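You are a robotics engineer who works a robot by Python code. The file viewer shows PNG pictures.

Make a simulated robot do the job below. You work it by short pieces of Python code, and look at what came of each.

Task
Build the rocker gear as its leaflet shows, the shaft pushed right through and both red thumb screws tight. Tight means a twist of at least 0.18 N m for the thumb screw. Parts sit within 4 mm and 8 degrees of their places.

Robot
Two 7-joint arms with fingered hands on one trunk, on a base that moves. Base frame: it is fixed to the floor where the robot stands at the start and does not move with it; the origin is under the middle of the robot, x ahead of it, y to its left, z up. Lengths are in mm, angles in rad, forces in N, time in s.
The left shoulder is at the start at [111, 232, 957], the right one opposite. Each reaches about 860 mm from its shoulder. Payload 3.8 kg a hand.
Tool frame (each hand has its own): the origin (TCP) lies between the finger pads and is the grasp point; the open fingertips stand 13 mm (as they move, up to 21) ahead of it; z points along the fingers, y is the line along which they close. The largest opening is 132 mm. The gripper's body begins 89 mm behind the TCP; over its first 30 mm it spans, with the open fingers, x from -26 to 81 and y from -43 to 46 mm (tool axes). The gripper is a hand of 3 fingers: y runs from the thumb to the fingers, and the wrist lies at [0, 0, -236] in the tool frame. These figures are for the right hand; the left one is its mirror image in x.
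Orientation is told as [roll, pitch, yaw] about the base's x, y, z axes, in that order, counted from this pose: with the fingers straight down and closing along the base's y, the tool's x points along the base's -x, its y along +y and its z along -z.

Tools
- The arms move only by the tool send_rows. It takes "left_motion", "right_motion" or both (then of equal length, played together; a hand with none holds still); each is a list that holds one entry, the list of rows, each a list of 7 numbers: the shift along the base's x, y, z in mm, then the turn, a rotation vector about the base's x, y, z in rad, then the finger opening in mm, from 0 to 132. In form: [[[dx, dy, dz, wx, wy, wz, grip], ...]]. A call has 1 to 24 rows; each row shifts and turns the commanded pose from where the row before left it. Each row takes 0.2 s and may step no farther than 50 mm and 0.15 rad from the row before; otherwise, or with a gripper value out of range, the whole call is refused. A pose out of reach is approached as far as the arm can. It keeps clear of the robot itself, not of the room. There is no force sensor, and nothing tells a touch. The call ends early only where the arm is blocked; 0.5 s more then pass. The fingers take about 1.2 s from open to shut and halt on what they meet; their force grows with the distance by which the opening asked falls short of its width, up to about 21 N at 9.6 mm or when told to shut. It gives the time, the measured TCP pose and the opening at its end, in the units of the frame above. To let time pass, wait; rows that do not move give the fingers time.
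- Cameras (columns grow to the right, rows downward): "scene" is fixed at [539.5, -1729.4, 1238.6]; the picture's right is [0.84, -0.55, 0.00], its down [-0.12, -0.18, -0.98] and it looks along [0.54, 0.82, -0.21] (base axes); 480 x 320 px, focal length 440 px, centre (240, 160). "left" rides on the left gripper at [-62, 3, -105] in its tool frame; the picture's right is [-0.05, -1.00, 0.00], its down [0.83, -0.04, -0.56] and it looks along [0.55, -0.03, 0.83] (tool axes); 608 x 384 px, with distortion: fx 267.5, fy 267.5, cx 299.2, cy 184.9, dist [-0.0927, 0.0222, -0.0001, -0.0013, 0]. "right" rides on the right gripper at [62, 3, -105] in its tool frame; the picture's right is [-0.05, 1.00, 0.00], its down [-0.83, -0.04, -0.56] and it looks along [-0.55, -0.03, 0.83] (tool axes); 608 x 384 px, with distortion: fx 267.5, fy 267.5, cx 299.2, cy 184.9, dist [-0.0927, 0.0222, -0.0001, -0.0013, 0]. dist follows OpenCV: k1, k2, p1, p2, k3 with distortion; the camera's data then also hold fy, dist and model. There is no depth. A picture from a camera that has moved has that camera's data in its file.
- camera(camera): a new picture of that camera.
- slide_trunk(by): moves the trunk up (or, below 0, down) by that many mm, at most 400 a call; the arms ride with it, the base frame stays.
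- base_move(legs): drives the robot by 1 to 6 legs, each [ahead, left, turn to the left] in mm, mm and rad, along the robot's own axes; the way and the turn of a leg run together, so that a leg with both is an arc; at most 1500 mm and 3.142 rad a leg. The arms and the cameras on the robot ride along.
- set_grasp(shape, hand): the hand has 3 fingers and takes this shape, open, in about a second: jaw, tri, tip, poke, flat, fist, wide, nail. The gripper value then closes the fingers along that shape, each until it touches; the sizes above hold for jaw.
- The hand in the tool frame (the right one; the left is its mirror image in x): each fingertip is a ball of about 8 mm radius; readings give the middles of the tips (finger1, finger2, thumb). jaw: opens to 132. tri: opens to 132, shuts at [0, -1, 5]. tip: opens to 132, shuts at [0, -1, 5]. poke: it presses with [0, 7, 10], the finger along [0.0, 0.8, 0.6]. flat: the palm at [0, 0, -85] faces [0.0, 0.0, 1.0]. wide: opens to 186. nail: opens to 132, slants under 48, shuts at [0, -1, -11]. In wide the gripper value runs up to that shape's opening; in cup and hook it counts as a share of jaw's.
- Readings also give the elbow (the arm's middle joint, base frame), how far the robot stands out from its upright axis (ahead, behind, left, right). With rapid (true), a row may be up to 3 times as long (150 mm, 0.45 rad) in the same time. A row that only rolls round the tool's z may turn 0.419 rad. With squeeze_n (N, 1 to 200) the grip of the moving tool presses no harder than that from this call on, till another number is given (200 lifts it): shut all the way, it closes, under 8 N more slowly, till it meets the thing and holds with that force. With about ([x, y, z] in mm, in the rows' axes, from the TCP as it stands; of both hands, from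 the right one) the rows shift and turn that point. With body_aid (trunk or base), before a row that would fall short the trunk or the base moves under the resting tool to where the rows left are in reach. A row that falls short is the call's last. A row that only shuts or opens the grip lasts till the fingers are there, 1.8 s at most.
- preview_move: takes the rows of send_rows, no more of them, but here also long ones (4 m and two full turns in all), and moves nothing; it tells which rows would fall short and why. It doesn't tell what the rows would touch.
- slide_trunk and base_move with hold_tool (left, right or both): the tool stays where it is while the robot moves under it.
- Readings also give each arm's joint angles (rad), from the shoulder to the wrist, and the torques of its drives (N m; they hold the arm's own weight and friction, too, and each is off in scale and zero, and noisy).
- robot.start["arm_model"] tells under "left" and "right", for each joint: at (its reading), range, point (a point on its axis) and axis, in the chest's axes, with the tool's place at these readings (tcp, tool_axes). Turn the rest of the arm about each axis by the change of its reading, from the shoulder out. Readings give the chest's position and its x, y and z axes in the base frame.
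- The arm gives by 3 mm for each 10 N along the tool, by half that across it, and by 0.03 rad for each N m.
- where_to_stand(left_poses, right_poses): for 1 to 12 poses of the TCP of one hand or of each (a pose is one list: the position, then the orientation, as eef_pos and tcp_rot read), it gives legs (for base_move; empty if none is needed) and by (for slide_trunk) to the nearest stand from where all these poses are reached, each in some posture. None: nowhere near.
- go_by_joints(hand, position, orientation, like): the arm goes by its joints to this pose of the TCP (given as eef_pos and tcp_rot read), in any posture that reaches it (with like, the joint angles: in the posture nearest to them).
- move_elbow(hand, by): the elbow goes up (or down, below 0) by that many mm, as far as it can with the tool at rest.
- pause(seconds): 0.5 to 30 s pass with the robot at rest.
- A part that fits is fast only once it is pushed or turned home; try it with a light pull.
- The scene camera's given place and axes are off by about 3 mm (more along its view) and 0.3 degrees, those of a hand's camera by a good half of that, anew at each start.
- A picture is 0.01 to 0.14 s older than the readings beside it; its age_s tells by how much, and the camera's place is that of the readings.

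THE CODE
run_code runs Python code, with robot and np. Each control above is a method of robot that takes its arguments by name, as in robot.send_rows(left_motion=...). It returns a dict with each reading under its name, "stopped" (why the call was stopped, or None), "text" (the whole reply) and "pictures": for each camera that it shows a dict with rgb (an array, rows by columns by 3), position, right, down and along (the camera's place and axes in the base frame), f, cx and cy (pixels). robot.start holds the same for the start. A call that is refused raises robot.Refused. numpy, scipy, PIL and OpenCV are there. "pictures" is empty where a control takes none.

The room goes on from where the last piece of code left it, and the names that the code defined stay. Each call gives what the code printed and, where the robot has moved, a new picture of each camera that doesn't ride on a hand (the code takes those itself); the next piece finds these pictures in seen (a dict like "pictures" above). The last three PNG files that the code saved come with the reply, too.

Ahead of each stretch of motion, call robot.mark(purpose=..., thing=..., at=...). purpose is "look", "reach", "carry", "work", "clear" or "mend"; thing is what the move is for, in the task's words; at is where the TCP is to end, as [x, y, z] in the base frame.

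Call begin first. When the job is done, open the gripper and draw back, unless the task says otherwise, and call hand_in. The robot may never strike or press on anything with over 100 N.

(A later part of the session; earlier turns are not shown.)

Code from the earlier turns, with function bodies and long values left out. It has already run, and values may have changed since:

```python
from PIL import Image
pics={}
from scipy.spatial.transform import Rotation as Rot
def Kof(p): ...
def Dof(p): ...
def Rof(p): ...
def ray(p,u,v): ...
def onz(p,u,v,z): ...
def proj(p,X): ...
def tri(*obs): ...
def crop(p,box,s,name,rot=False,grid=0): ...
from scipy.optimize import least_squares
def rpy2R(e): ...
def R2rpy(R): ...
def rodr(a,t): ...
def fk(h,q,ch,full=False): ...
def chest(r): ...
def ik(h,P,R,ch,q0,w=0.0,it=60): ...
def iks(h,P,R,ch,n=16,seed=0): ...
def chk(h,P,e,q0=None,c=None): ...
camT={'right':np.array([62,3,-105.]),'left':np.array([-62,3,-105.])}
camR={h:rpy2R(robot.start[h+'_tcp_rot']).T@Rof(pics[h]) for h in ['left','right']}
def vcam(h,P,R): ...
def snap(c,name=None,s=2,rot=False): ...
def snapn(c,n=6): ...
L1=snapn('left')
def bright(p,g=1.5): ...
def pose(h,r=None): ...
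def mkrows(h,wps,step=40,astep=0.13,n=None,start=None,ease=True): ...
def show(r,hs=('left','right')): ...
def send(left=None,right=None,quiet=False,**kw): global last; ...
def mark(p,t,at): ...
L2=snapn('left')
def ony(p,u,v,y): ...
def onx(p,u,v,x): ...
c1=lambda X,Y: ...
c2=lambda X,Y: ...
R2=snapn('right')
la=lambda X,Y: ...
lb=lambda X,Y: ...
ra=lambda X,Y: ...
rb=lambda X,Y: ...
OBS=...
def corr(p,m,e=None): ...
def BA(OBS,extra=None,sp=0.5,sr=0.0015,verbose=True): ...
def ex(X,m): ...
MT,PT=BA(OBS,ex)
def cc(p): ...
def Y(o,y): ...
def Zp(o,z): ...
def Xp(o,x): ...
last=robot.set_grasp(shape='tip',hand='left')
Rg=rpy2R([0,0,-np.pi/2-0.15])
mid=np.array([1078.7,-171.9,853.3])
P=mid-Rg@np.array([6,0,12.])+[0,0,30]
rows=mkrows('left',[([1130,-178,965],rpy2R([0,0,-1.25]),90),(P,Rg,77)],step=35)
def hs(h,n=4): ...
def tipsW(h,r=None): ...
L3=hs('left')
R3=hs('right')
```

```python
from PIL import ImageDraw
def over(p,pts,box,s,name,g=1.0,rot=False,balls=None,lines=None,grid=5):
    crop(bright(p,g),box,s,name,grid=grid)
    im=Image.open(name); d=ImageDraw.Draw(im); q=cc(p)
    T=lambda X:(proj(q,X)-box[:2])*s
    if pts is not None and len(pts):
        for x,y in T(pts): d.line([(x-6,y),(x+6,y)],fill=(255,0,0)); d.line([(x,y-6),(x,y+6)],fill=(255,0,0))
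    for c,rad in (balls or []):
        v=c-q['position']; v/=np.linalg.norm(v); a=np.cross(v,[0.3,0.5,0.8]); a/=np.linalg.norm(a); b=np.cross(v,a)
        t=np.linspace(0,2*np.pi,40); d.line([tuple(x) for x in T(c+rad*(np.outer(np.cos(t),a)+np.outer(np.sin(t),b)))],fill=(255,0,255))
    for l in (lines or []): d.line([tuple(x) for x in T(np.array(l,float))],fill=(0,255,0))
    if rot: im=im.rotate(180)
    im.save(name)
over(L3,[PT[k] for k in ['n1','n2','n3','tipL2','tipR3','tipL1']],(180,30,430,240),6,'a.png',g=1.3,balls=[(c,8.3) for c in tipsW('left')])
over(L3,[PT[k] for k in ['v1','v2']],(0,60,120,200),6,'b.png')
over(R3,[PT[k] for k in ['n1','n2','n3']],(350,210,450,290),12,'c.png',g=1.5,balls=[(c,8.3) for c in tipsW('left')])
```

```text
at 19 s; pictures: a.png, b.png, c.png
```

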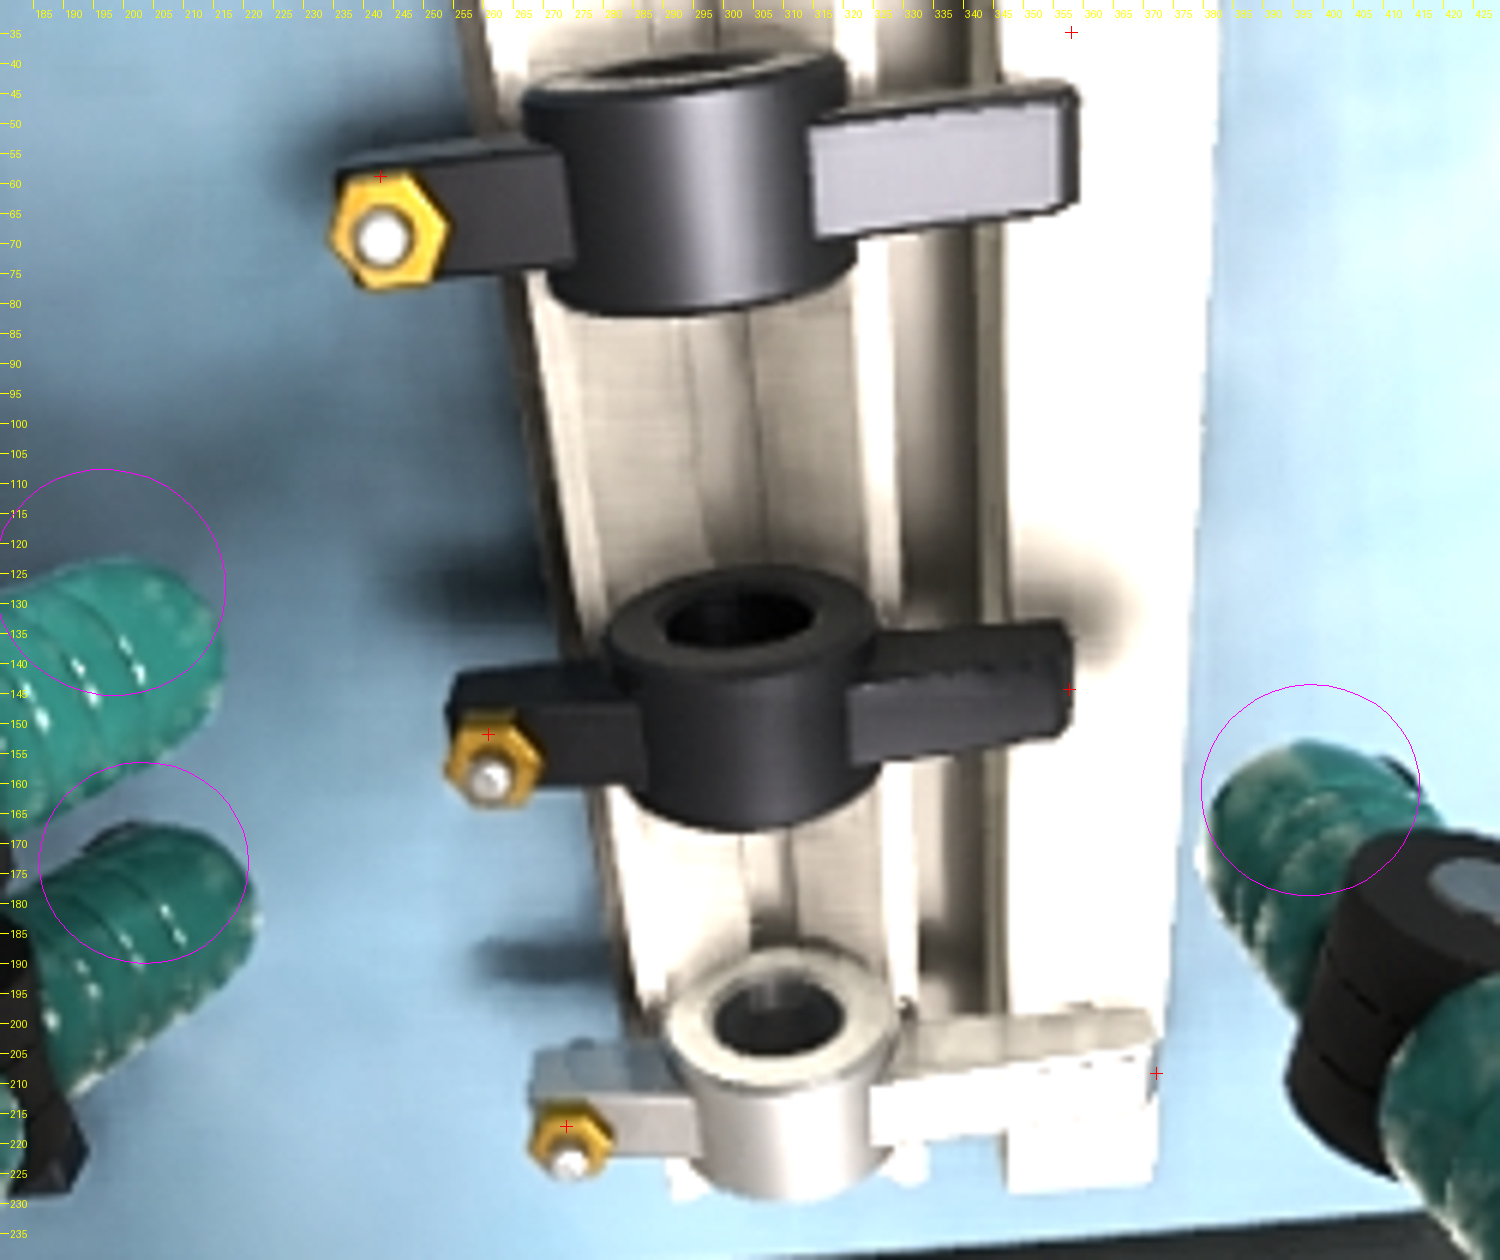

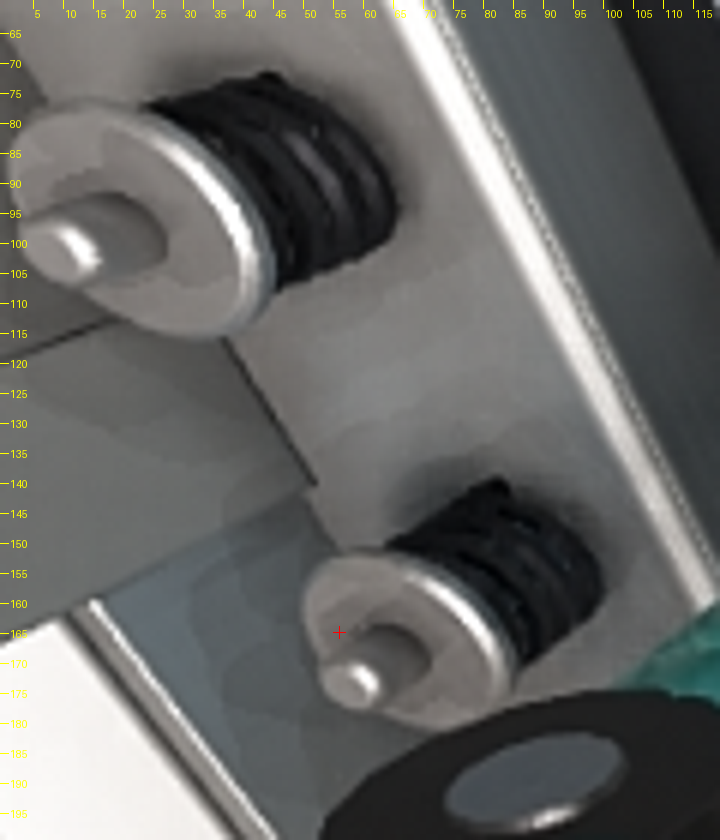

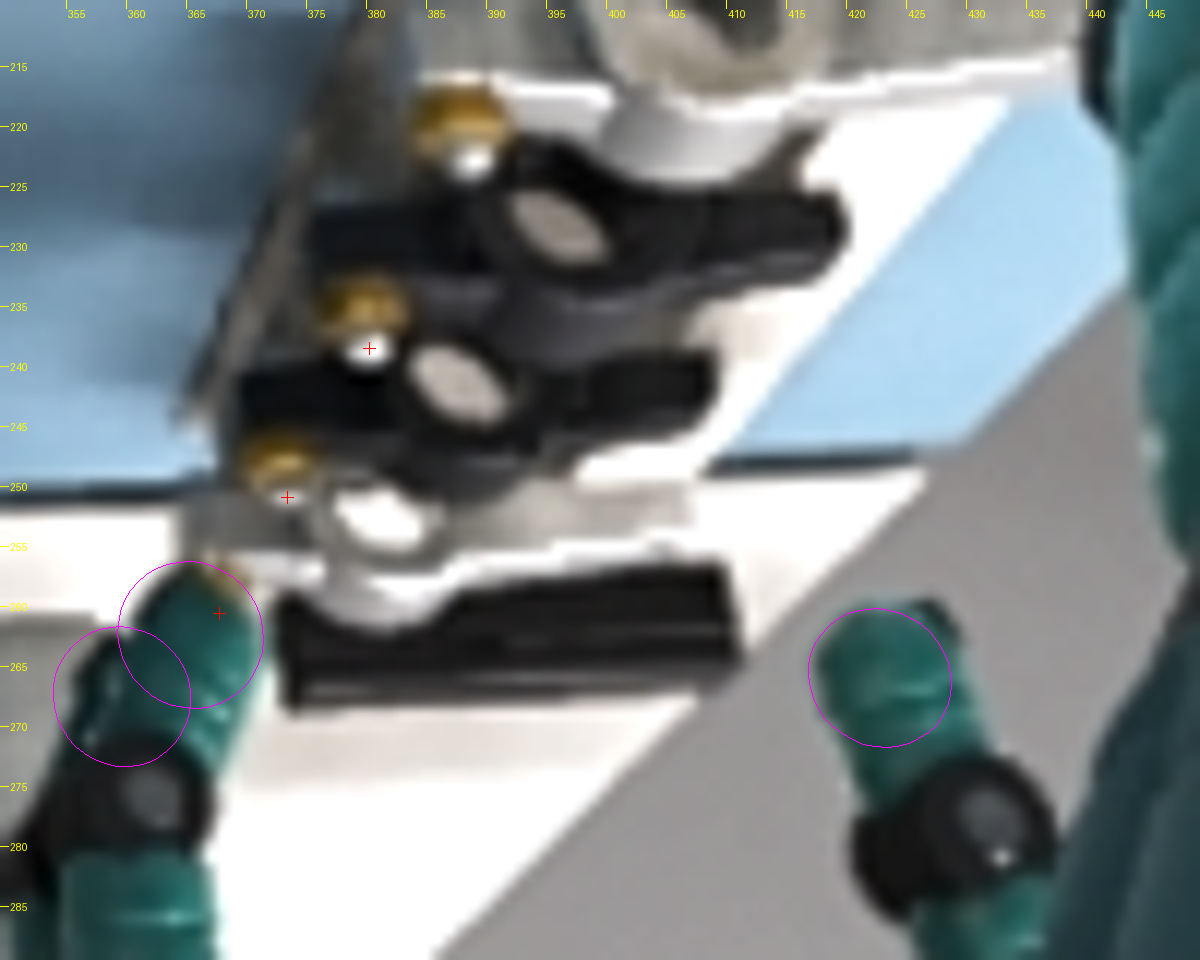

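```python
P_,R_=L3['tool']; print((L3['position']-P_)@R_); P_,R_=R3['tool']; print((R3['position']-P_)@R_)
l3=lambda X,Y:(L3,180+X/6,30+Y/6)
OBS['n3'].append(l3(382,239)); OBS['n2'].append(l3(489,781)); OBS['n1'].append(l3(569,1165))
OBS['v1'].append((L3,350/6,60+688/6)); OBS['v2'].append((L3,58/6,60+250/6))
OBS['tipR3'].append(l3(1074,92)); 
over(R3,None,(0,100,608,290),2.5,'b.png',g=1.5,balls=[(c,8.3) for c in tipsW('right')],grid=20)
TIPOBS=[(L3,tipsW('left')[i],uv) for i,uv in enumerate([(199.8,140),(207.3,183),(394.5,170)])]
def ex(X,m):
    r=[np.array([X['v1'][2]-X['v4'][2],X['v2'][2]-X['v3'][2],X['n1'][2]-X['n4'][2],X['n2'][2]-X['n3'][2],X['scrFR'][2]-X['scrBR'][2],X['plFR'][2]-X['plBR'][2],X['railRL'][2]-X['railRR'][2]])/0.4]
    for p,W,uv in TIPOBS: r.append((proj(corr(p,m[p['hand']]),W)[0]-uv)/1.5)
    return np.concatenate(r)
MT,PT=BA(OBS,ex,sp=0.8)
over(L3,[PT[k] for k in ['n1','n2','n3','tipL2','tipR3','tipL1']],(180,30,430,240),6,'a.png',g=1.3,balls=[(c,8.3) for c in tipsW('left')])
```

```text
[ -59.1     4.01 -105.16]
[  62.17    3.79 -107.62]
cost 486.54127876062 {'left': (array([-1.99, -4.74, -1.11]), array([ 1.35, -2.6 , -2.15])), 'right': (array([-0.37, -0.94, -0.16]), array([-1.82, -2.12,  2.42]))}
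[[ 0.8   0.98 -3.2  -0.89 -0.66  0.08]
 [ 0.08 -0.17 -0.17  0.46  0.16 -0.8 ]
 [-1.57  1.25 -0.42 -0.54 -0.29  1.34]
 [-0.62 -2.02  5.25  1.    0.85 -0.41]]
pin [1251.02 -206.17  909.37] [0.1, 0.1]
scrFR [1194.44 -309.87  831.52] [0.8, 0.1, 0.8]
scrBR [1308.71 -309.16  831.33] [0.2, 0.4]
v4 [1221.76 -268.84  880.11] [0.3, 1.0]
v3 [1211.17 -225.55  882.17] [0.1, 0.4]
v2 [1213.18 -223.14  882.45] [39.1, 7.4, 0.6]
v1 [1221.38 -175.06  879.44] [34.5, 7.0, 10.6]
n4 [1106.48 -270.71  858.54] [0.2, 0.4, 0.2]
n3 [1106.3  -219.95  859.19] [0.7, 0.7, 0.6, 0.4]
n2 [1106.   -169.6   859.24] [0.7, 0.5, 0.1, 0.5]
n1 [1105.65 -119.32  858.72] [0.5, 0.4, 0.7, 0.9]
plBR [1316.51 -317.87  828.29] [0.2, 0.4]
plFR [1186.3  -317.66  828.52] [0.2, 0.4]
midRB [1262.74 -216.31  899.77] [0.1, 0.2]
midRF [1240.51 -216.48  900.48] [0.3, 0.4]
rB [1262.77 -298.85  900.62] [0.2, 0.2]
rF [1240.44 -298.6   901.21] [0.3, 0.4]
pr4 [1276.36 -268.92  876.37] [0.3, 0.5]
tipL2 [1049.04 -165.71  851.67] [0.1, 0.1]
tipR3 [1049.18 -224.94  851.37] [0.5, 0.5, 0.1]
tipL1 [1037.56 -115.3   852.23] [0.0, 0.0]
tipR4 [1039.9  -275.47  853.95] [0.1, 0.1]
railRL [1097.93  -95.67  843.15] [0.2, 0.2]
railRR [1098.66 -394.02  843.2 ] [0.4, 0.3]
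scrL [1102.49 -504.4   857.24] [1.6, 0.4, 0.3]
hub [1186.13 -461.89  857.37] [1.0, 0.4, 0.2]
at 19 s; pictures: b.png, a.png
```

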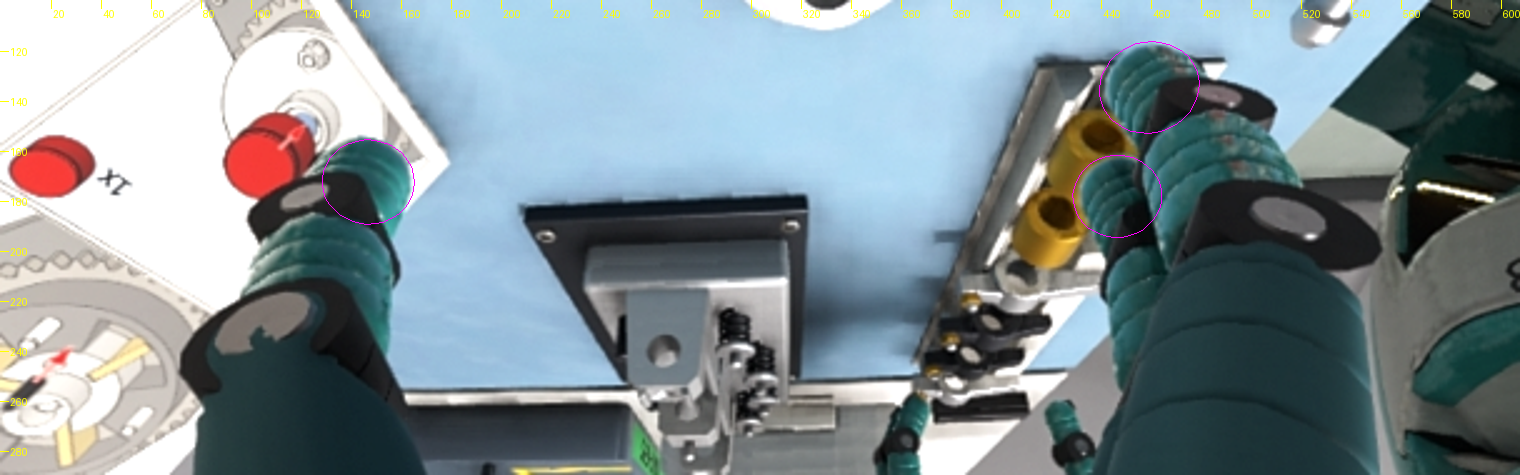

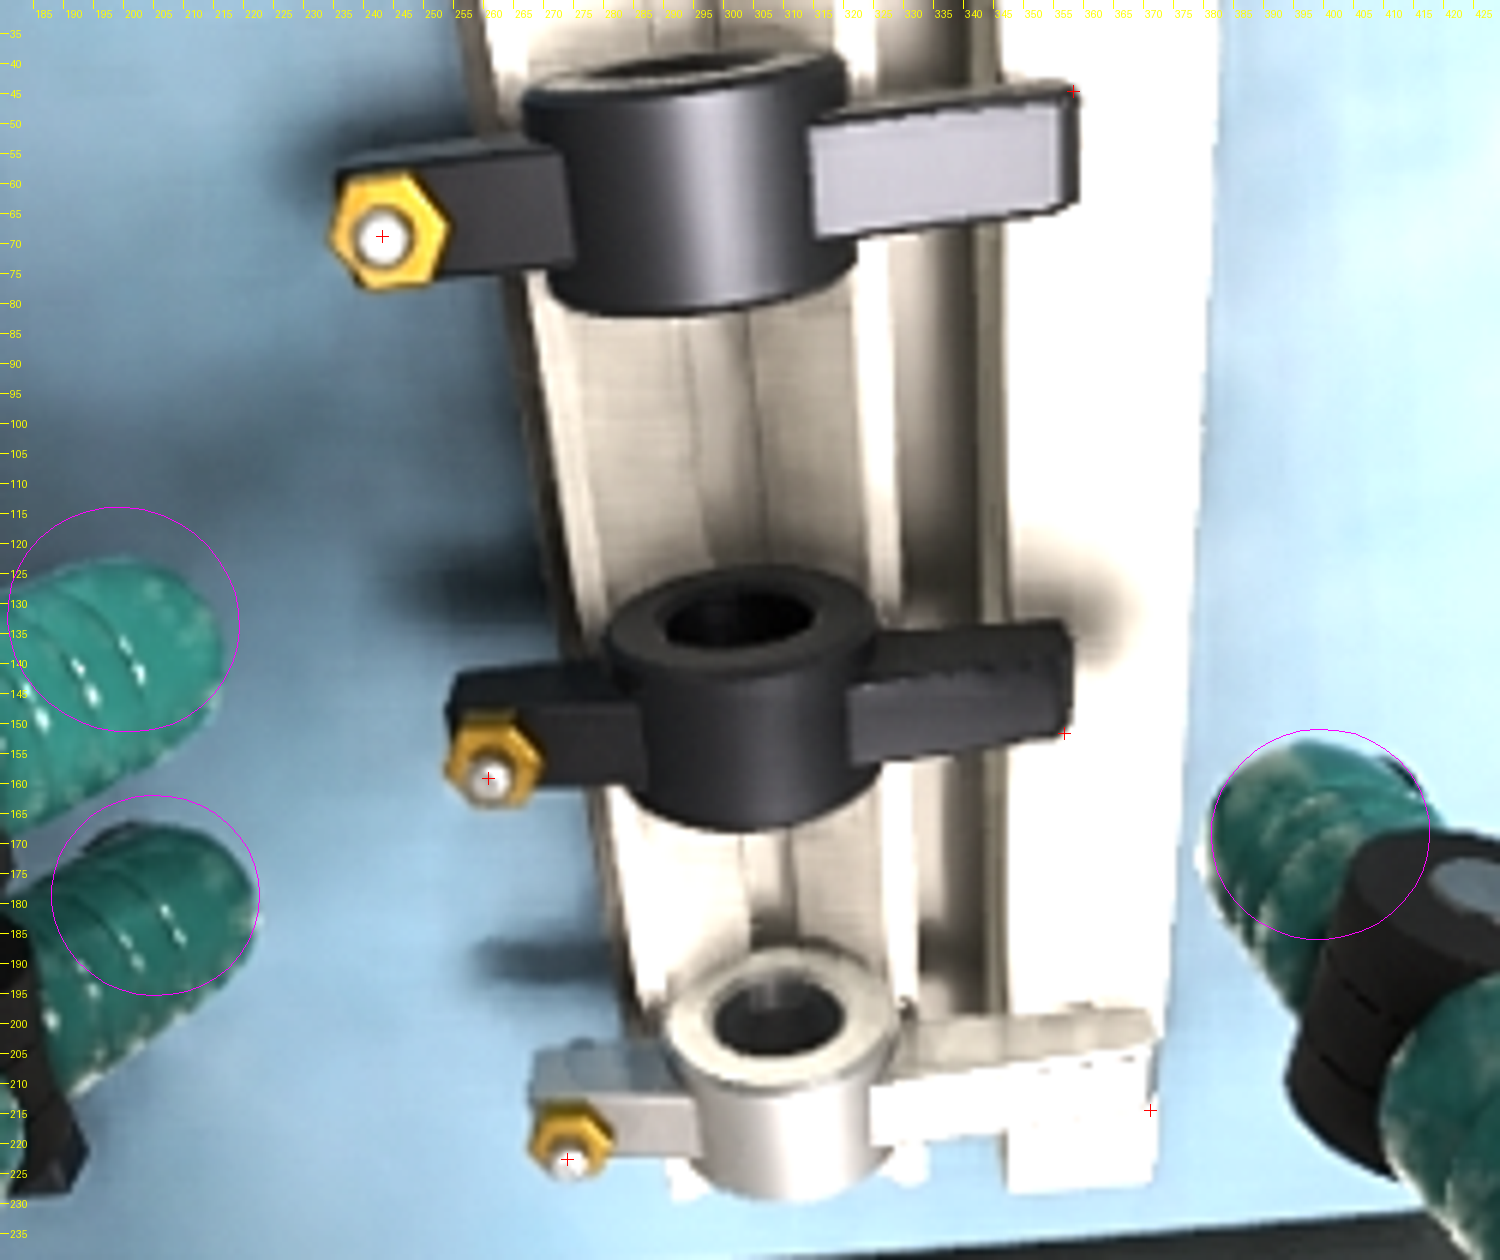

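```python
o1=OBS['v1'].pop(); o2=OBS['v2'].pop(); OBS['v2'].append(o1); OBS['v3'].append(o2)
L2['tool']=(np.array([1264.4,-195.1,1003.5]),rpy2R([0,0,-0.003])); L1['tool']=(np.array([1114.3,-174.4,1165.9]),rpy2R([0.003,-0.002,0.016]))
R2['tool']=R3['tool']
for p in [L1,L2,L3,R2]:
    P_,R_=p['tool']; print((p['position']-P_)@R_, Rot.from_matrix(camR[p['hand']].T@R_.T@Rof(p)).as_rotvec()*1000)
def nomR(h):
    s=1 if h=='right' else -1
    M=np.array([[-0.052,s*0.9986,0],[-s*0.830,-0.043,-0.556],[-s*0.555,-0.029,0.831]]).T
    u,_,vt=np.linalg.svd(M); return u@vt
print(camR['left'].T,nomR('left').T,camR['right'].T,nomR('right').T,sep='\n')
```

```text
[ -63.07    3.61 -104.26] [ 2.51 -1.33  0.61]
[ -63.69    2.69 -103.1 ] [ 1.7  -0.14  2.55]
[ -59.1     4.01 -105.16] [ 0.46 -2.48  2.26]
[  62.08    3.79 -107.58] [-1.05 -0.36  2.18]
[[-0.05 -1.    0.  ]
 [ 0.83 -0.04 -0.56]
 [ 0.56 -0.03  0.83]]
[[-0.05 -1.   -0.  ]
 [ 0.83 -0.04 -0.56]
 [ 0.56 -0.03  0.83]]
[[-0.05  1.    0.  ]
 [-0.83 -0.04 -0.56]
 [-0.55 -0.03  0.83]]
[[-0.05  1.    0.  ]
 [-0.83 -0.04 -0.56]
 [-0.56 -0.03  0.83]]
at 19 s; pictures: none, as the robot has not moved
```

```python
def toolcam(h,P,R,m):
    Rc=R@nomR(h); q=dict(pics[h]); Rn=Rc@Rot.from_rotvec(m[:3]).as_matrix()
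    q.update(position=P+R@camT[h]+Rc@m[3:6],right=Rn[:,0],down=Rn[:,1],along=Rn[:,2]); return q
def camtool(p):
    h=p['hand']; R=Rof(p)@nomR(h).T; return p['position']-R@camT[h],R
def corr(p,m,e=None):
    P,R=camtool(p)
    if e is not None: P=P+e[3:6]; R=Rot.from_rotvec(e[:3]).as_matrix()@R
    q=toolcam(p['hand'],P,R,m); q['rgb']=p['rgb']; return q
def truetool(p):
    P,R=camtool(p); e=p.get('e',np.zeros(6)); return P+e[3:6],Rot.from_rotvec(e[:3]).as_matrix()@R
over(L2,None,(100,100,520,220),3.5,'a.png',g=1.0,grid=10)
TIPT=[('left',[-12,46.4,5.2],(199.8,140)),('left',[12,46.4,5.2],(207.3,183)),('left',[0,-46.6,3.5],(394.5,170)),
      ('right',[12,74.2,5.3],(460,136)),('right',[-12,74.2,5.3],(447,178.5)),('right',[0,-75,3.7],(147,172))]
def ex(X,m):
    r=[np.array([X['v1'][2]-X['v4'][2],X['v2'][2]-X['v3'][2],X['n1'][2]-X['n4'][2],X['n2'][2]-X['n3'][2],X['scrFR'][2]-X['scrBR'][2],X['plFR'][2]-X['plBR'][2],X['railRL'][2]-X['railRR'][2]])/0.4]
    for h,W,uv in TIPT: r.append((proj(toolcam(h,np.zeros(3),np.eye(3),m[h]),W)[0]-uv)/1.5)
    return np.concatenate(r)
MT,PT=BA(OBS,ex,sp=1.0,sr=0.002)
for p in [L1,L2,L3,R2]: print(truetool(p)[0],p['tool'][0])
for h,W,uv in TIPT: print(proj(toolcam(h,np.zeros(3),np.eye(3),MT[h]),W)[0]-uv)
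```

```text
cost 26.28062075437935 {'left': (array([-1.81,  0.02,  3.92]), array([-0.4 , -0.49, -2.82])), 'right': (array([-0.59, -2.83, -2.75]), array([ 0.38,  0.08, -0.22]))}
[[ 0.7   0.37  0.18 -0.73 -0.08  0.5 ]
 [ 0.14 -1.62 -0.84  1.23  0.88 -0.65]
 [-1.23  0.58 -0.62 -0.18  0.02  1.13]
 [-0.06  0.24 -0.26 -0.18 -0.8  -0.93]]
pin [1250.44 -205.37  912.76] [0.1, 0.3]
scrFR [1193.79 -309.87  834.9 ] [0.5, 0.1, 0.5]
scrBR [1308.13 -308.66  834.76] [0.1, 0.2]
v4 [1221.39 -268.    884.43] [0.2, 0.2]
v3 [1210.36 -224.99  884.57] [0.1, 0.3, 0.0]
v2 [1210.86 -185.69  884.44] [0.4, 0.6, 0.1]
v1 [1221.45 -143.02  884.46] [0.2, 0.3]
n4 [1105.79 -270.7   861.22] [0.2, 0.2, 0.2]
n3 [1105.62 -220.57  861.7 ] [0.1, 0.3, 0.4, 0.1]
n2 [1105.67 -170.51  861.71] [0.1, 0.0, 0.2, 0.1]
n1 [1105.64 -120.38  861.29] [0.2, 0.2, 0.4, 0.1]
plBR [1315.95 -317.39  831.69] [0.1, 0.2]
plFR [1185.72 -317.48  831.84] [0.3, 0.4]
midRB [1262.13 -215.51  903.23] [0.1, 0.1]
midRF [1239.93 -215.72  903.8 ] [0.2, 0.3]
rB [1262.1  -297.89  903.96] [0.1, 0.2]
rF [1239.74 -297.71  904.46] [0.2, 0.3]
pr4 [1275.72 -268.12  879.81] [0.4, 0.6]
tipL2 [1048.89 -165.97  854.11] [0.2, 0.1]
tipR3 [1048.89 -225.16  853.94] [0.4, 0.4, 0.1]
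tipL1 [1037.58 -115.76  854.52] [0.1, 0.1]
tipR4 [1039.42 -275.53  856.64] [0.2, 0.2]
railRL [1097.96  -96.35  845.82] [0.2, 0.2]
railRR [1097.64 -394.53  845.88] [0.5, 0.4]
scrL [1101.91 -504.71  860.76] [1.3, 0.4, 0.2]
hub [1185.27 -462.14  860.87] [1.2, 0.6, 0.2]
[1115.29 -173.56 1166.23] [1114.3 -174.4 1165.9]
[1265.4  -195.47 1002.07] [1264.4 -195.1 1003.5]
[1082.76 -178.52  890.6 ] [1081.2 -180.5  891.3]
[1205.76 -471.35  924.26] [1205.2 -471.2  922.5]
[-0.19 -1.32]
[-0.47 -0.64]
[0.29 1.27]
[ 0.77 -1.21]
[0.94 0.59]
[-0.27  0.71]
at 19 s; pictures: a.png
```

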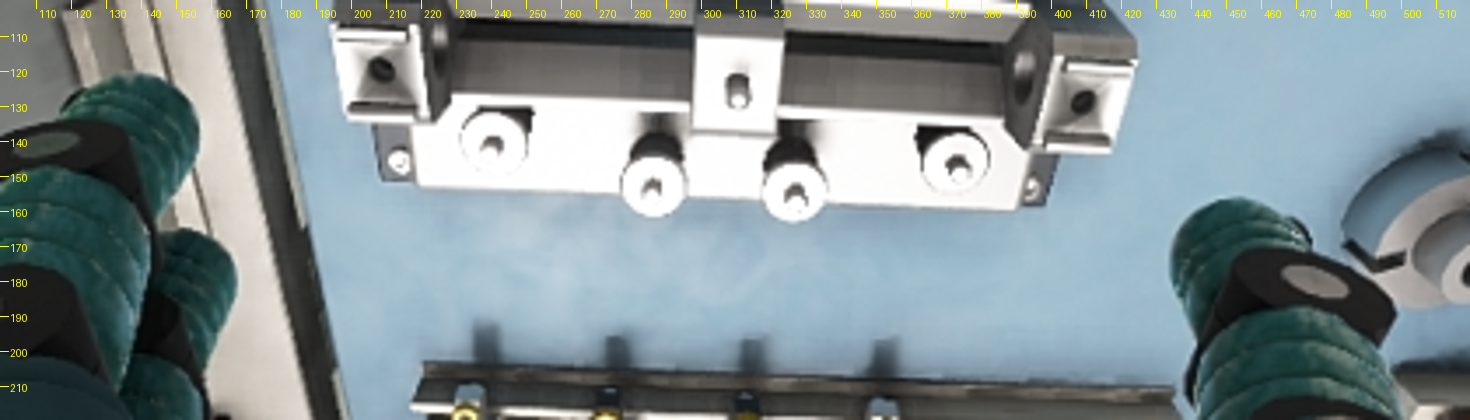

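```python
print('r2 front: bottom near, top near',Y(l3(1062,621),-175.0),Y(l3(1072,640),-175),Y(l3(1058,668),-175),Y(l3(1062,735),-166))
print('r2 rear: bottom near, top near',Y(l3(456,676),-175.0),Y(l3(445,712),-175))
print('r2 hub near face',Y(l3(740,617),-179),Y(l3(606,640),-179),Y(l3(874,605),-179), 'bore',Y(l3(665,622),-179),Y(l3(813,610),-179))
print('r3 ',Zp(l3(1058,101),854),Zp(l3(1062,206),854),Zp(l3(1078,95),852),Zp(l3(1079,200),852),Zp(l3(335,176),854),Zp(l3(566,150),856),Zp(l3(574,262),856))
print('r3 hub top',Zp(l3(690,96),861.5),Zp(l3(700,314),861.5))
print('r1 hub',Y(l3(779,1019),-128.9),Y(l3(714,1022),-128.9),Y(l3(845,1015),-128.9),Y(l3(665,1020),-128.9),Y(l3(897,1010),-128.9),Y(l3(1148,1010),-125),Y(l3(1155,1042),-125),Y(l3(535,1052),-125),Y(l3(530,1095),-125))
print('ledge',tri(l3(1153,1180),c1(61,423),c2(80,389)),tri(l3(1007,1190),c1(63,343),c2(72,330)))
print('gear',Y(ra(655,703),-297.8),Y(lb(1073,685),-277.6),Y(la(447,645),-133.4))
print('ped top edges',[Zp(o,903.8) for o in [la(1254,606),la(1236,902),lb(322,562),lb(298,852),la(384,572),la(422,872),lb(1170,617),lb(1098,897),la(102,568),lb(1432,630)]])
```

```text
r2 front: bottom near, top near [1048.09 -175.    846.39] [1047.95 -175.    851.13] [1050.41 -175.    857.17] [1049.3  -166.    853.89]
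r2 rear: bottom near, top near [1110.23 -175.    846.5 ] [1110.16 -175.    854.81]
r2 hub near face [1080.49 -179.    847.58] [1093.84 -179.    850.21] [1067.08 -179.    847.59] bore [1088.05 -179.    847.1 ] [1073.17 -179.    847.48]
r3  [1050.18 -224.58  854.  ] [1049.84 -216.31  854.  ] [1048.16 -224.66  852.  ] [1048.02 -216.32  852.  ] [1110.22 -224.74  854.  ] [1090.51 -224.86  856.  ] [1091.14 -216.02  856.  ]
r3 hub top [1079.87 -228.46  861.5 ] [1080.86 -211.91  861.5 ]
r1 hub [1080.54 -128.9   848.25] [1088.17 -128.9   847.85] [1072.85 -128.9   848.49] [1093.98 -128.9   846.72] [1066.77 -128.9   848.32] [1037.12 -125.    847.11] [1037.63 -125.    853.15] [1110.24 -125.    845.91] [1110.05 -125.    853.96]
ledge (array([1034.81,  -95.65,  844.45]), [1.2, 0.5, 1.4]) (array([1053.75,  -96.52,  845.07]), [1.3, 0.6, 1.4])
gear [1250.89 -297.8   888.58] [1250.76 -277.6   888.99] [1251.51 -133.4   887.97]
ped top edges [array([1262.13, -195.56,  903.8 ]), array([1239.27, -195.2 ,  903.8 ]), array([1262.25, -215.43,  903.8 ]), array([1239.79, -215.7 ,  903.8 ]), array([1262.34, -133.61,  903.8 ]), array([1239.33, -133.95,  903.8 ]), array([1261.64, -277.91,  903.8 ]), array([1239.24, -277.75,  903.8 ]), array([1262.09, -113.24,  903.8 ]), array([1261.93, -297.96,  903.8 ])]
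at 19 s; pictures: none, as the robot has not moved
```

```python
Rg=rpy2R([0,0,-np.pi/2-0.157])
P=np.array([1079.1,-170.5,857.3])-Rg@np.array([6,0,0.])
print(P)
rows=mkrows('left',[(P+[0,0,14],Rg,76,20),(P,Rg,76,8)],start=truetool(L3))
mark('reach','dark rocker',P)
send(left=rows)
L4=hs('left'); R4=hs('right'); R4['e']=R2['e']
print(camtool(L4)[0])
def balls(p,r=8.0):
    P,R=truetool(p); return [(P+R@t,r) for t in p['tips']]
over(L4,[PT[k] for k in ['n1','n2','n3','tipL2','tipR3','tipL1']],(170,30,440,270),5.5,'a.png',g=1.3,balls=balls(L4))
over(R4,[PT[k] for k in ['n1','n2','n3']],(350,205,440,275),14,'c.png',g=1.8,balls=balls(L4))
```

```text
[1078.16 -176.43  857.3 ]
t 20.2 stopped None
  left [1074.7, -175.7, 859.6] [-0.006, 0.0, -1.729] w 76.1 q [2.019, 0.99, -1.389, 2.162, -1.47, 1.454, -1.7] 
     tips [[-12.5, 46.0, 5.3], [11.9, 46.9, 5.2], [-0.6, -46.4, 3.1]] tq [17.55, 4.3, 4.94, -0.31, -0.02, 0.06, 0.09]
[1077.1  -174.97  859.47]
at 20 s; pictures: scene, a.png, c.png
```

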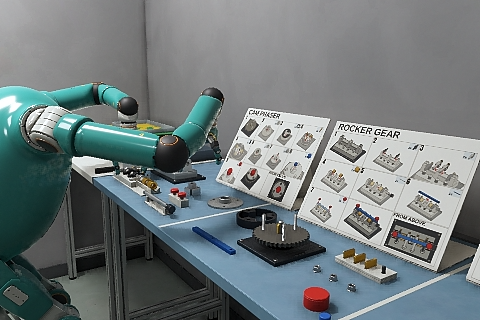

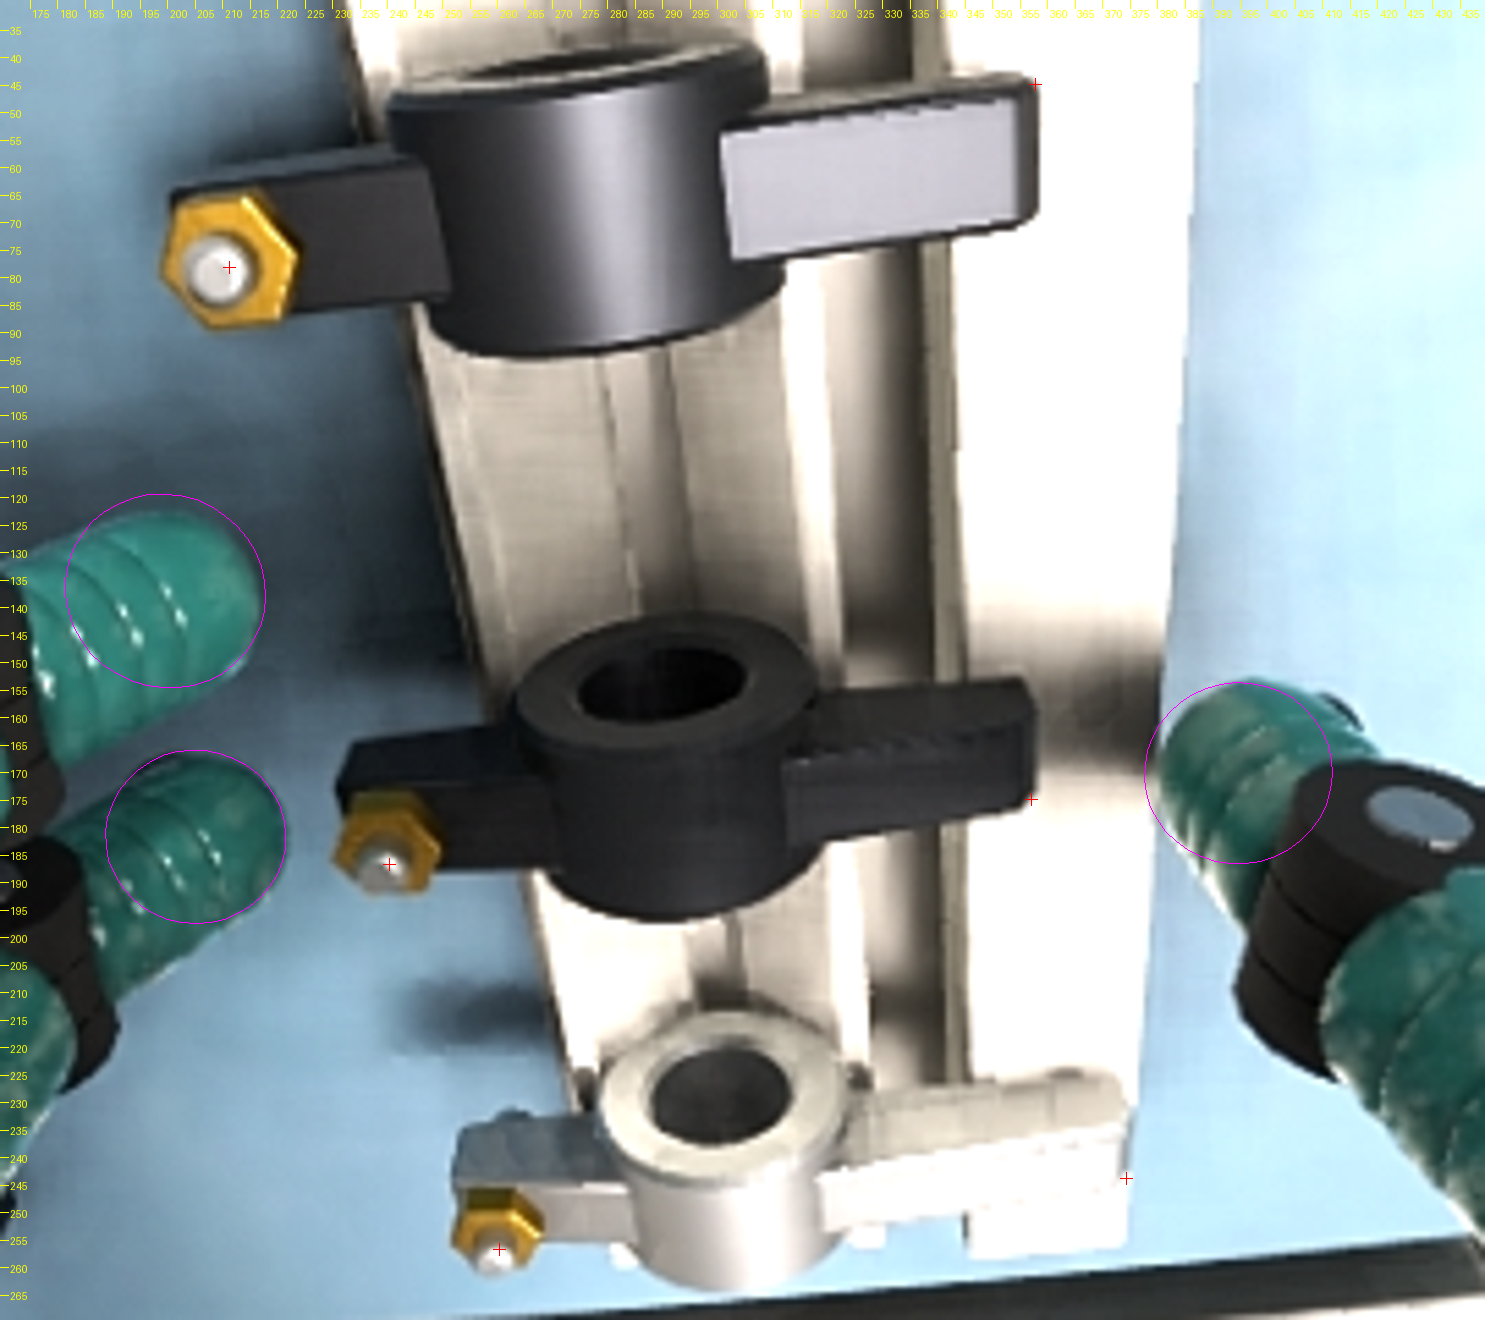

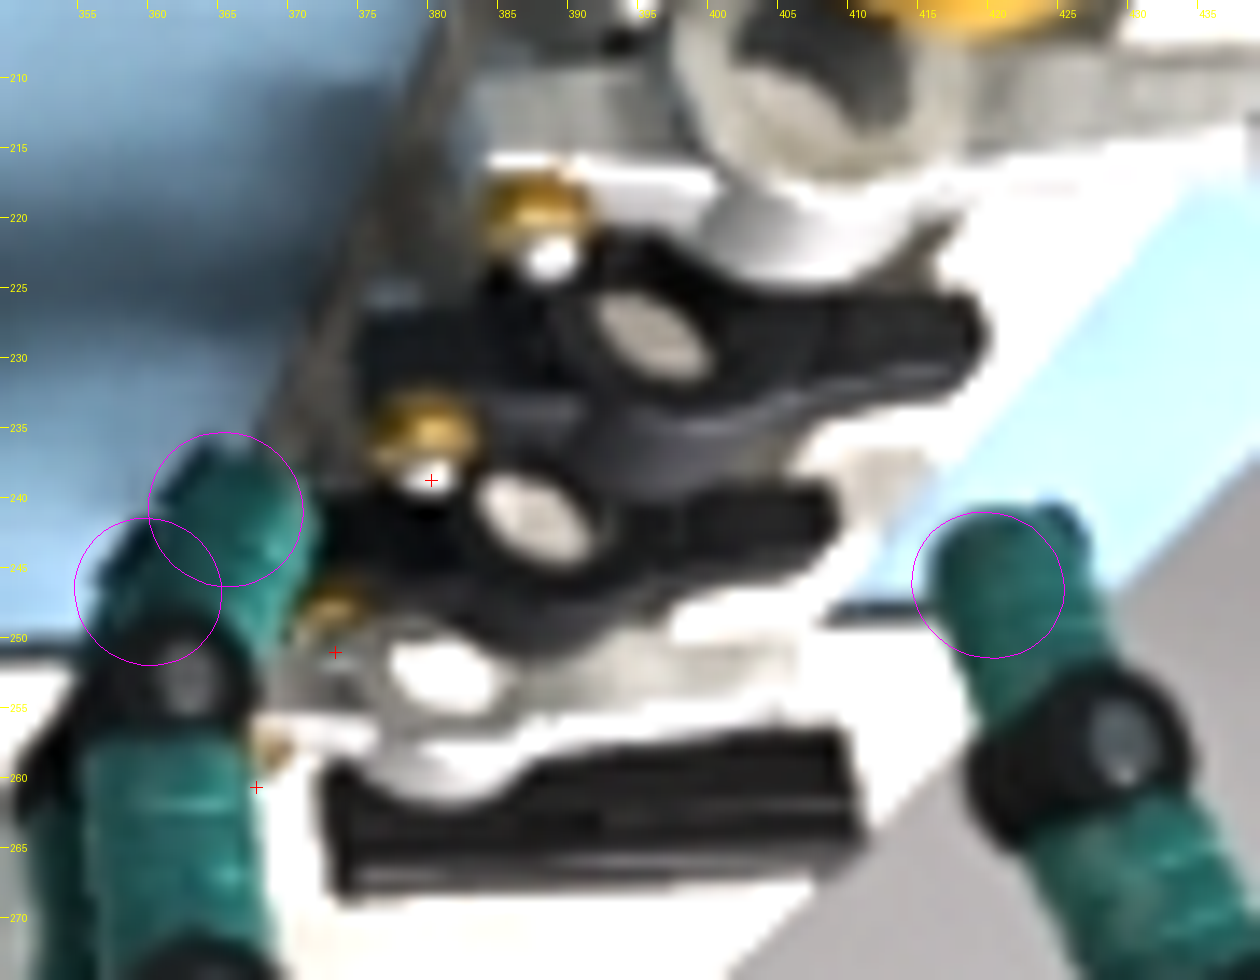

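```python
def resect(p,pairs,sp=0.9,sr=0.002,sig=0.5,verbose=True):
    W=np.array([a for a,b in pairs],float); uv=np.array([b for a,b in pairs],float); m=MT[p['hand']]
    d=p['tool'][0]-camtool(p)[0]
    def f(e):
        r=[e[:3]/sr,e[3:]/sp,(e[3:]-d)/1.4]
        if len(W): r.append(((proj(corr(p,m,e),W)-uv)/sig).ravel())
        return np.concatenate(r)
    s=least_squares(f,np.zeros(6),x_scale=[.001]*3+[1]*3); p['e']=s.x
    if verbose:
        P,R=truetool(p); print('tool',P,R2rpy(R).round(3).tolist(),'e',s.x[3:],'res',np.abs(s.fun[9:]*sig).max() if len(W) else 0)
    return truetool(p)
l4=lambda X,Y:(170+X/5.5,30+Y/5.5)
resect(L4,[(PT['n3'],l4(216,272)),(PT['n2'],l4(380,872)),(PT['n1'],l4(494,1258)),(PT['tipR3'],l4(1033,84))])
print([b[0] for b in balls(L4)])
```

```text
tool [1076.59 -174.86  858.3 ] [-0.006, -0.001, -1.727] e [-0.51  0.11 -1.17] res 0.3308846319723102
[array([1120.05, -194.37,  852.71]), array([1124.74, -170.41,  852.79]), array([1030.64, -168.22,  855.5 ])]
at 20 s; pictures: none, as the robot has not moved
```

```python
mark('reach','dark rocker',[1078.2,-176.2,856.6])
send(left=[[1.8,-1.3,-1.9,0.004,0,0,72],[0,0,0,0,0,0,53]])
L5=hs('left'); R5=hs('right'); R5['e']=R2['e']
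resect(L5,[])
over(L5,[PT[k] for k in ['n1','n2','n3','tipL2','tipR3','tipL1']],(170,30,440,270),5.5,'a.png',g=1.3,balls=balls(L5))
over(R5,[PT[k] for k in ['n1','n2','n3']],(350,205,440,275),14,'c.png',g=1.8,balls=balls(L5))
```

```text
t 21.6 stopped None
  left [1077.2, -177.0, 858.7] [-0.008, 0.001, -1.728] w 51.7 q [2.016, 0.981, -1.391, 2.15, -1.473, 1.454, -1.705] 
     tips [[-12.2, 25.6, 2.7], [11.8, 37.5, 4.6], [0.1, -34.6, 4.8]] tq [18.19, 4.83, 4.74, -0.82, -0.46, 0.0, 0.06]
tool [1077.95 -177.12  857.26] [-0.011, 0.0, -1.727] e [-0.31  0.05  0.6 ] res 0
at 22 s; pictures: scene, a.png, c.png
```

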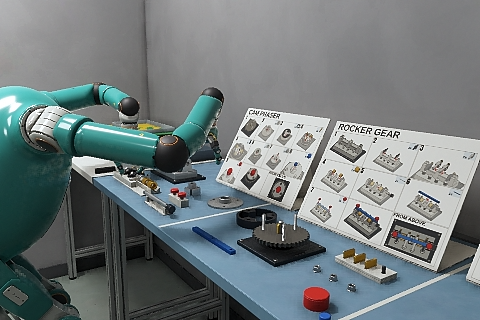

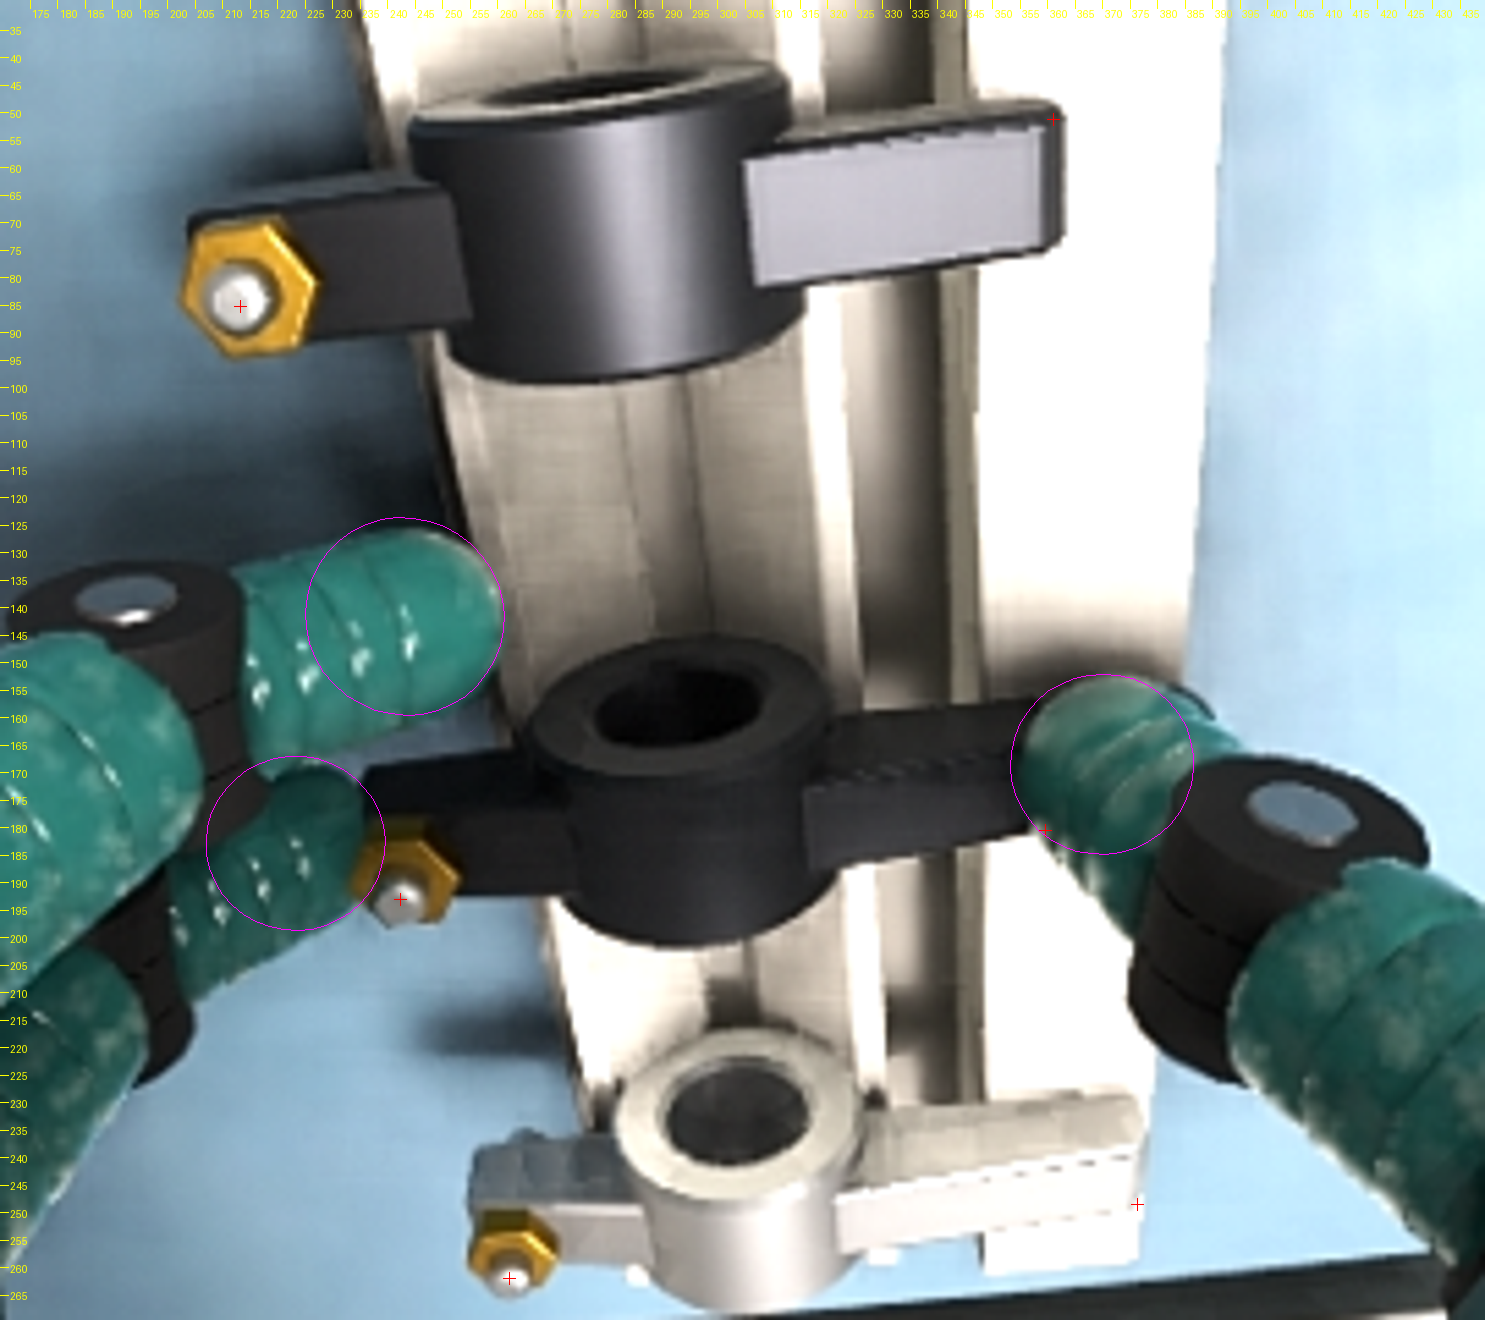

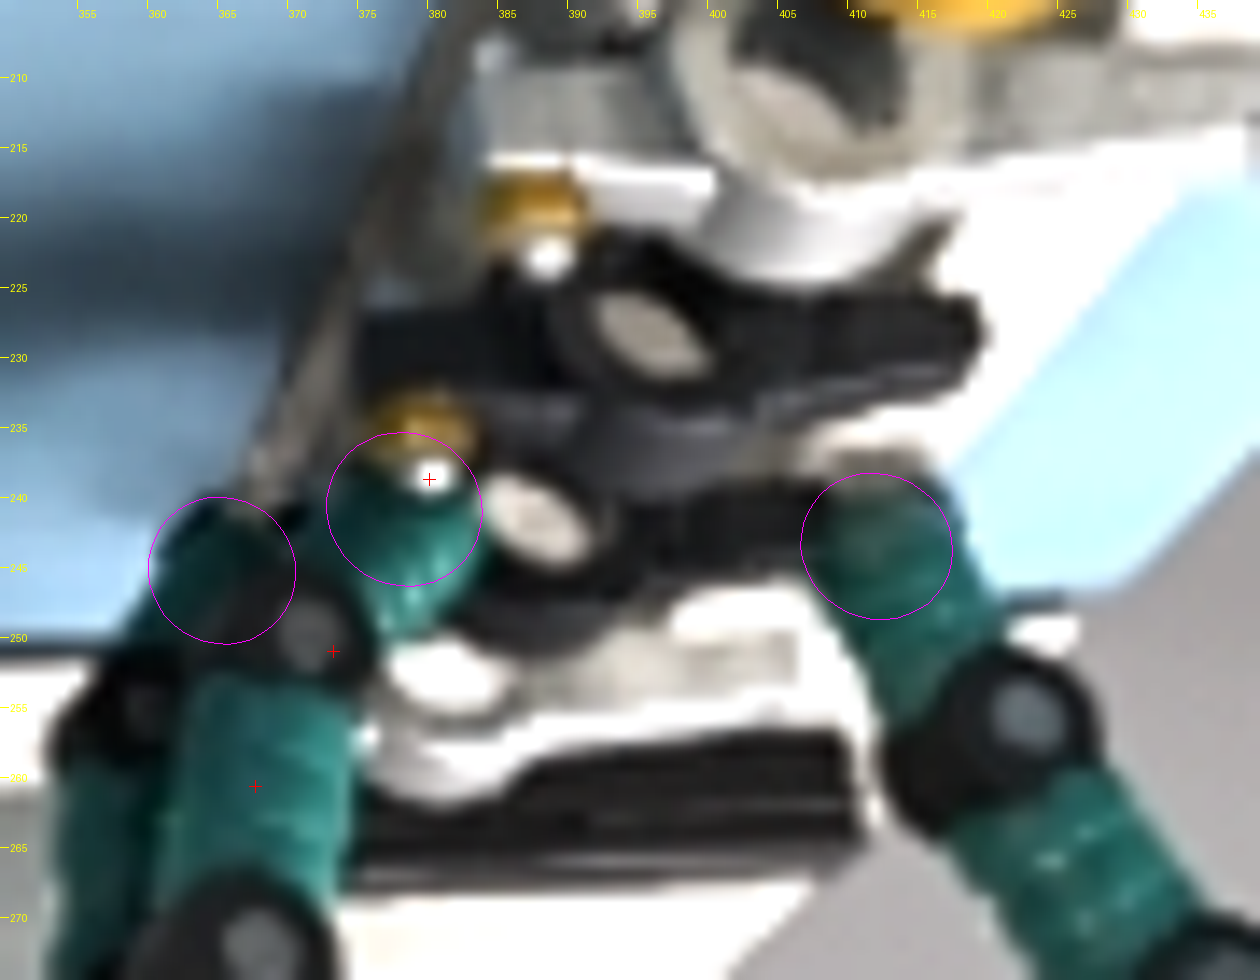

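```python
mark('carry','dark rocker',[1078,-177,900])
send(left=[[0,0,6,0,0,0,53],[0,0,14,0,0,0,53],[0,0,20,0,0,0,53]])
L6=hs('left'); R6=hs('right'); R6['e']=R2['e']
resect(L6,[])
over(L6,[PT[k] for k in ['n1','n3','tipR3','tipL1']],(170,30,440,270),5.5,'a.png',g=1.3,balls=balls(L6))
over(R6,[PT[k] for k in ['n1','n3']],(350,230,440,300),14,'c.png',g=1.8,balls=balls(L6))
```

```text
t 22.7 stopped None
  left [1077.1, -175.3, 897.5] [-0.007, 0.001, -1.726] w 52.6 q [2.075, 1.009, -1.33, 2.143, -1.379, 1.511, -1.719] 
     tips [[-12.3, 33.5, 4.7], [12.5, 33.8, 5.4], [0.1, -34.6, 4.8]] tq [17.77, 3.75, 4.8, -0.57, -0.03, 0.04, 0.09]
tool [1077.77 -175.14  896.81] [-0.007, 0.0, -1.729] e [-0.28 -0.07  0.28] res 0
at 23 s; pictures: scene, a.png, c.png
```

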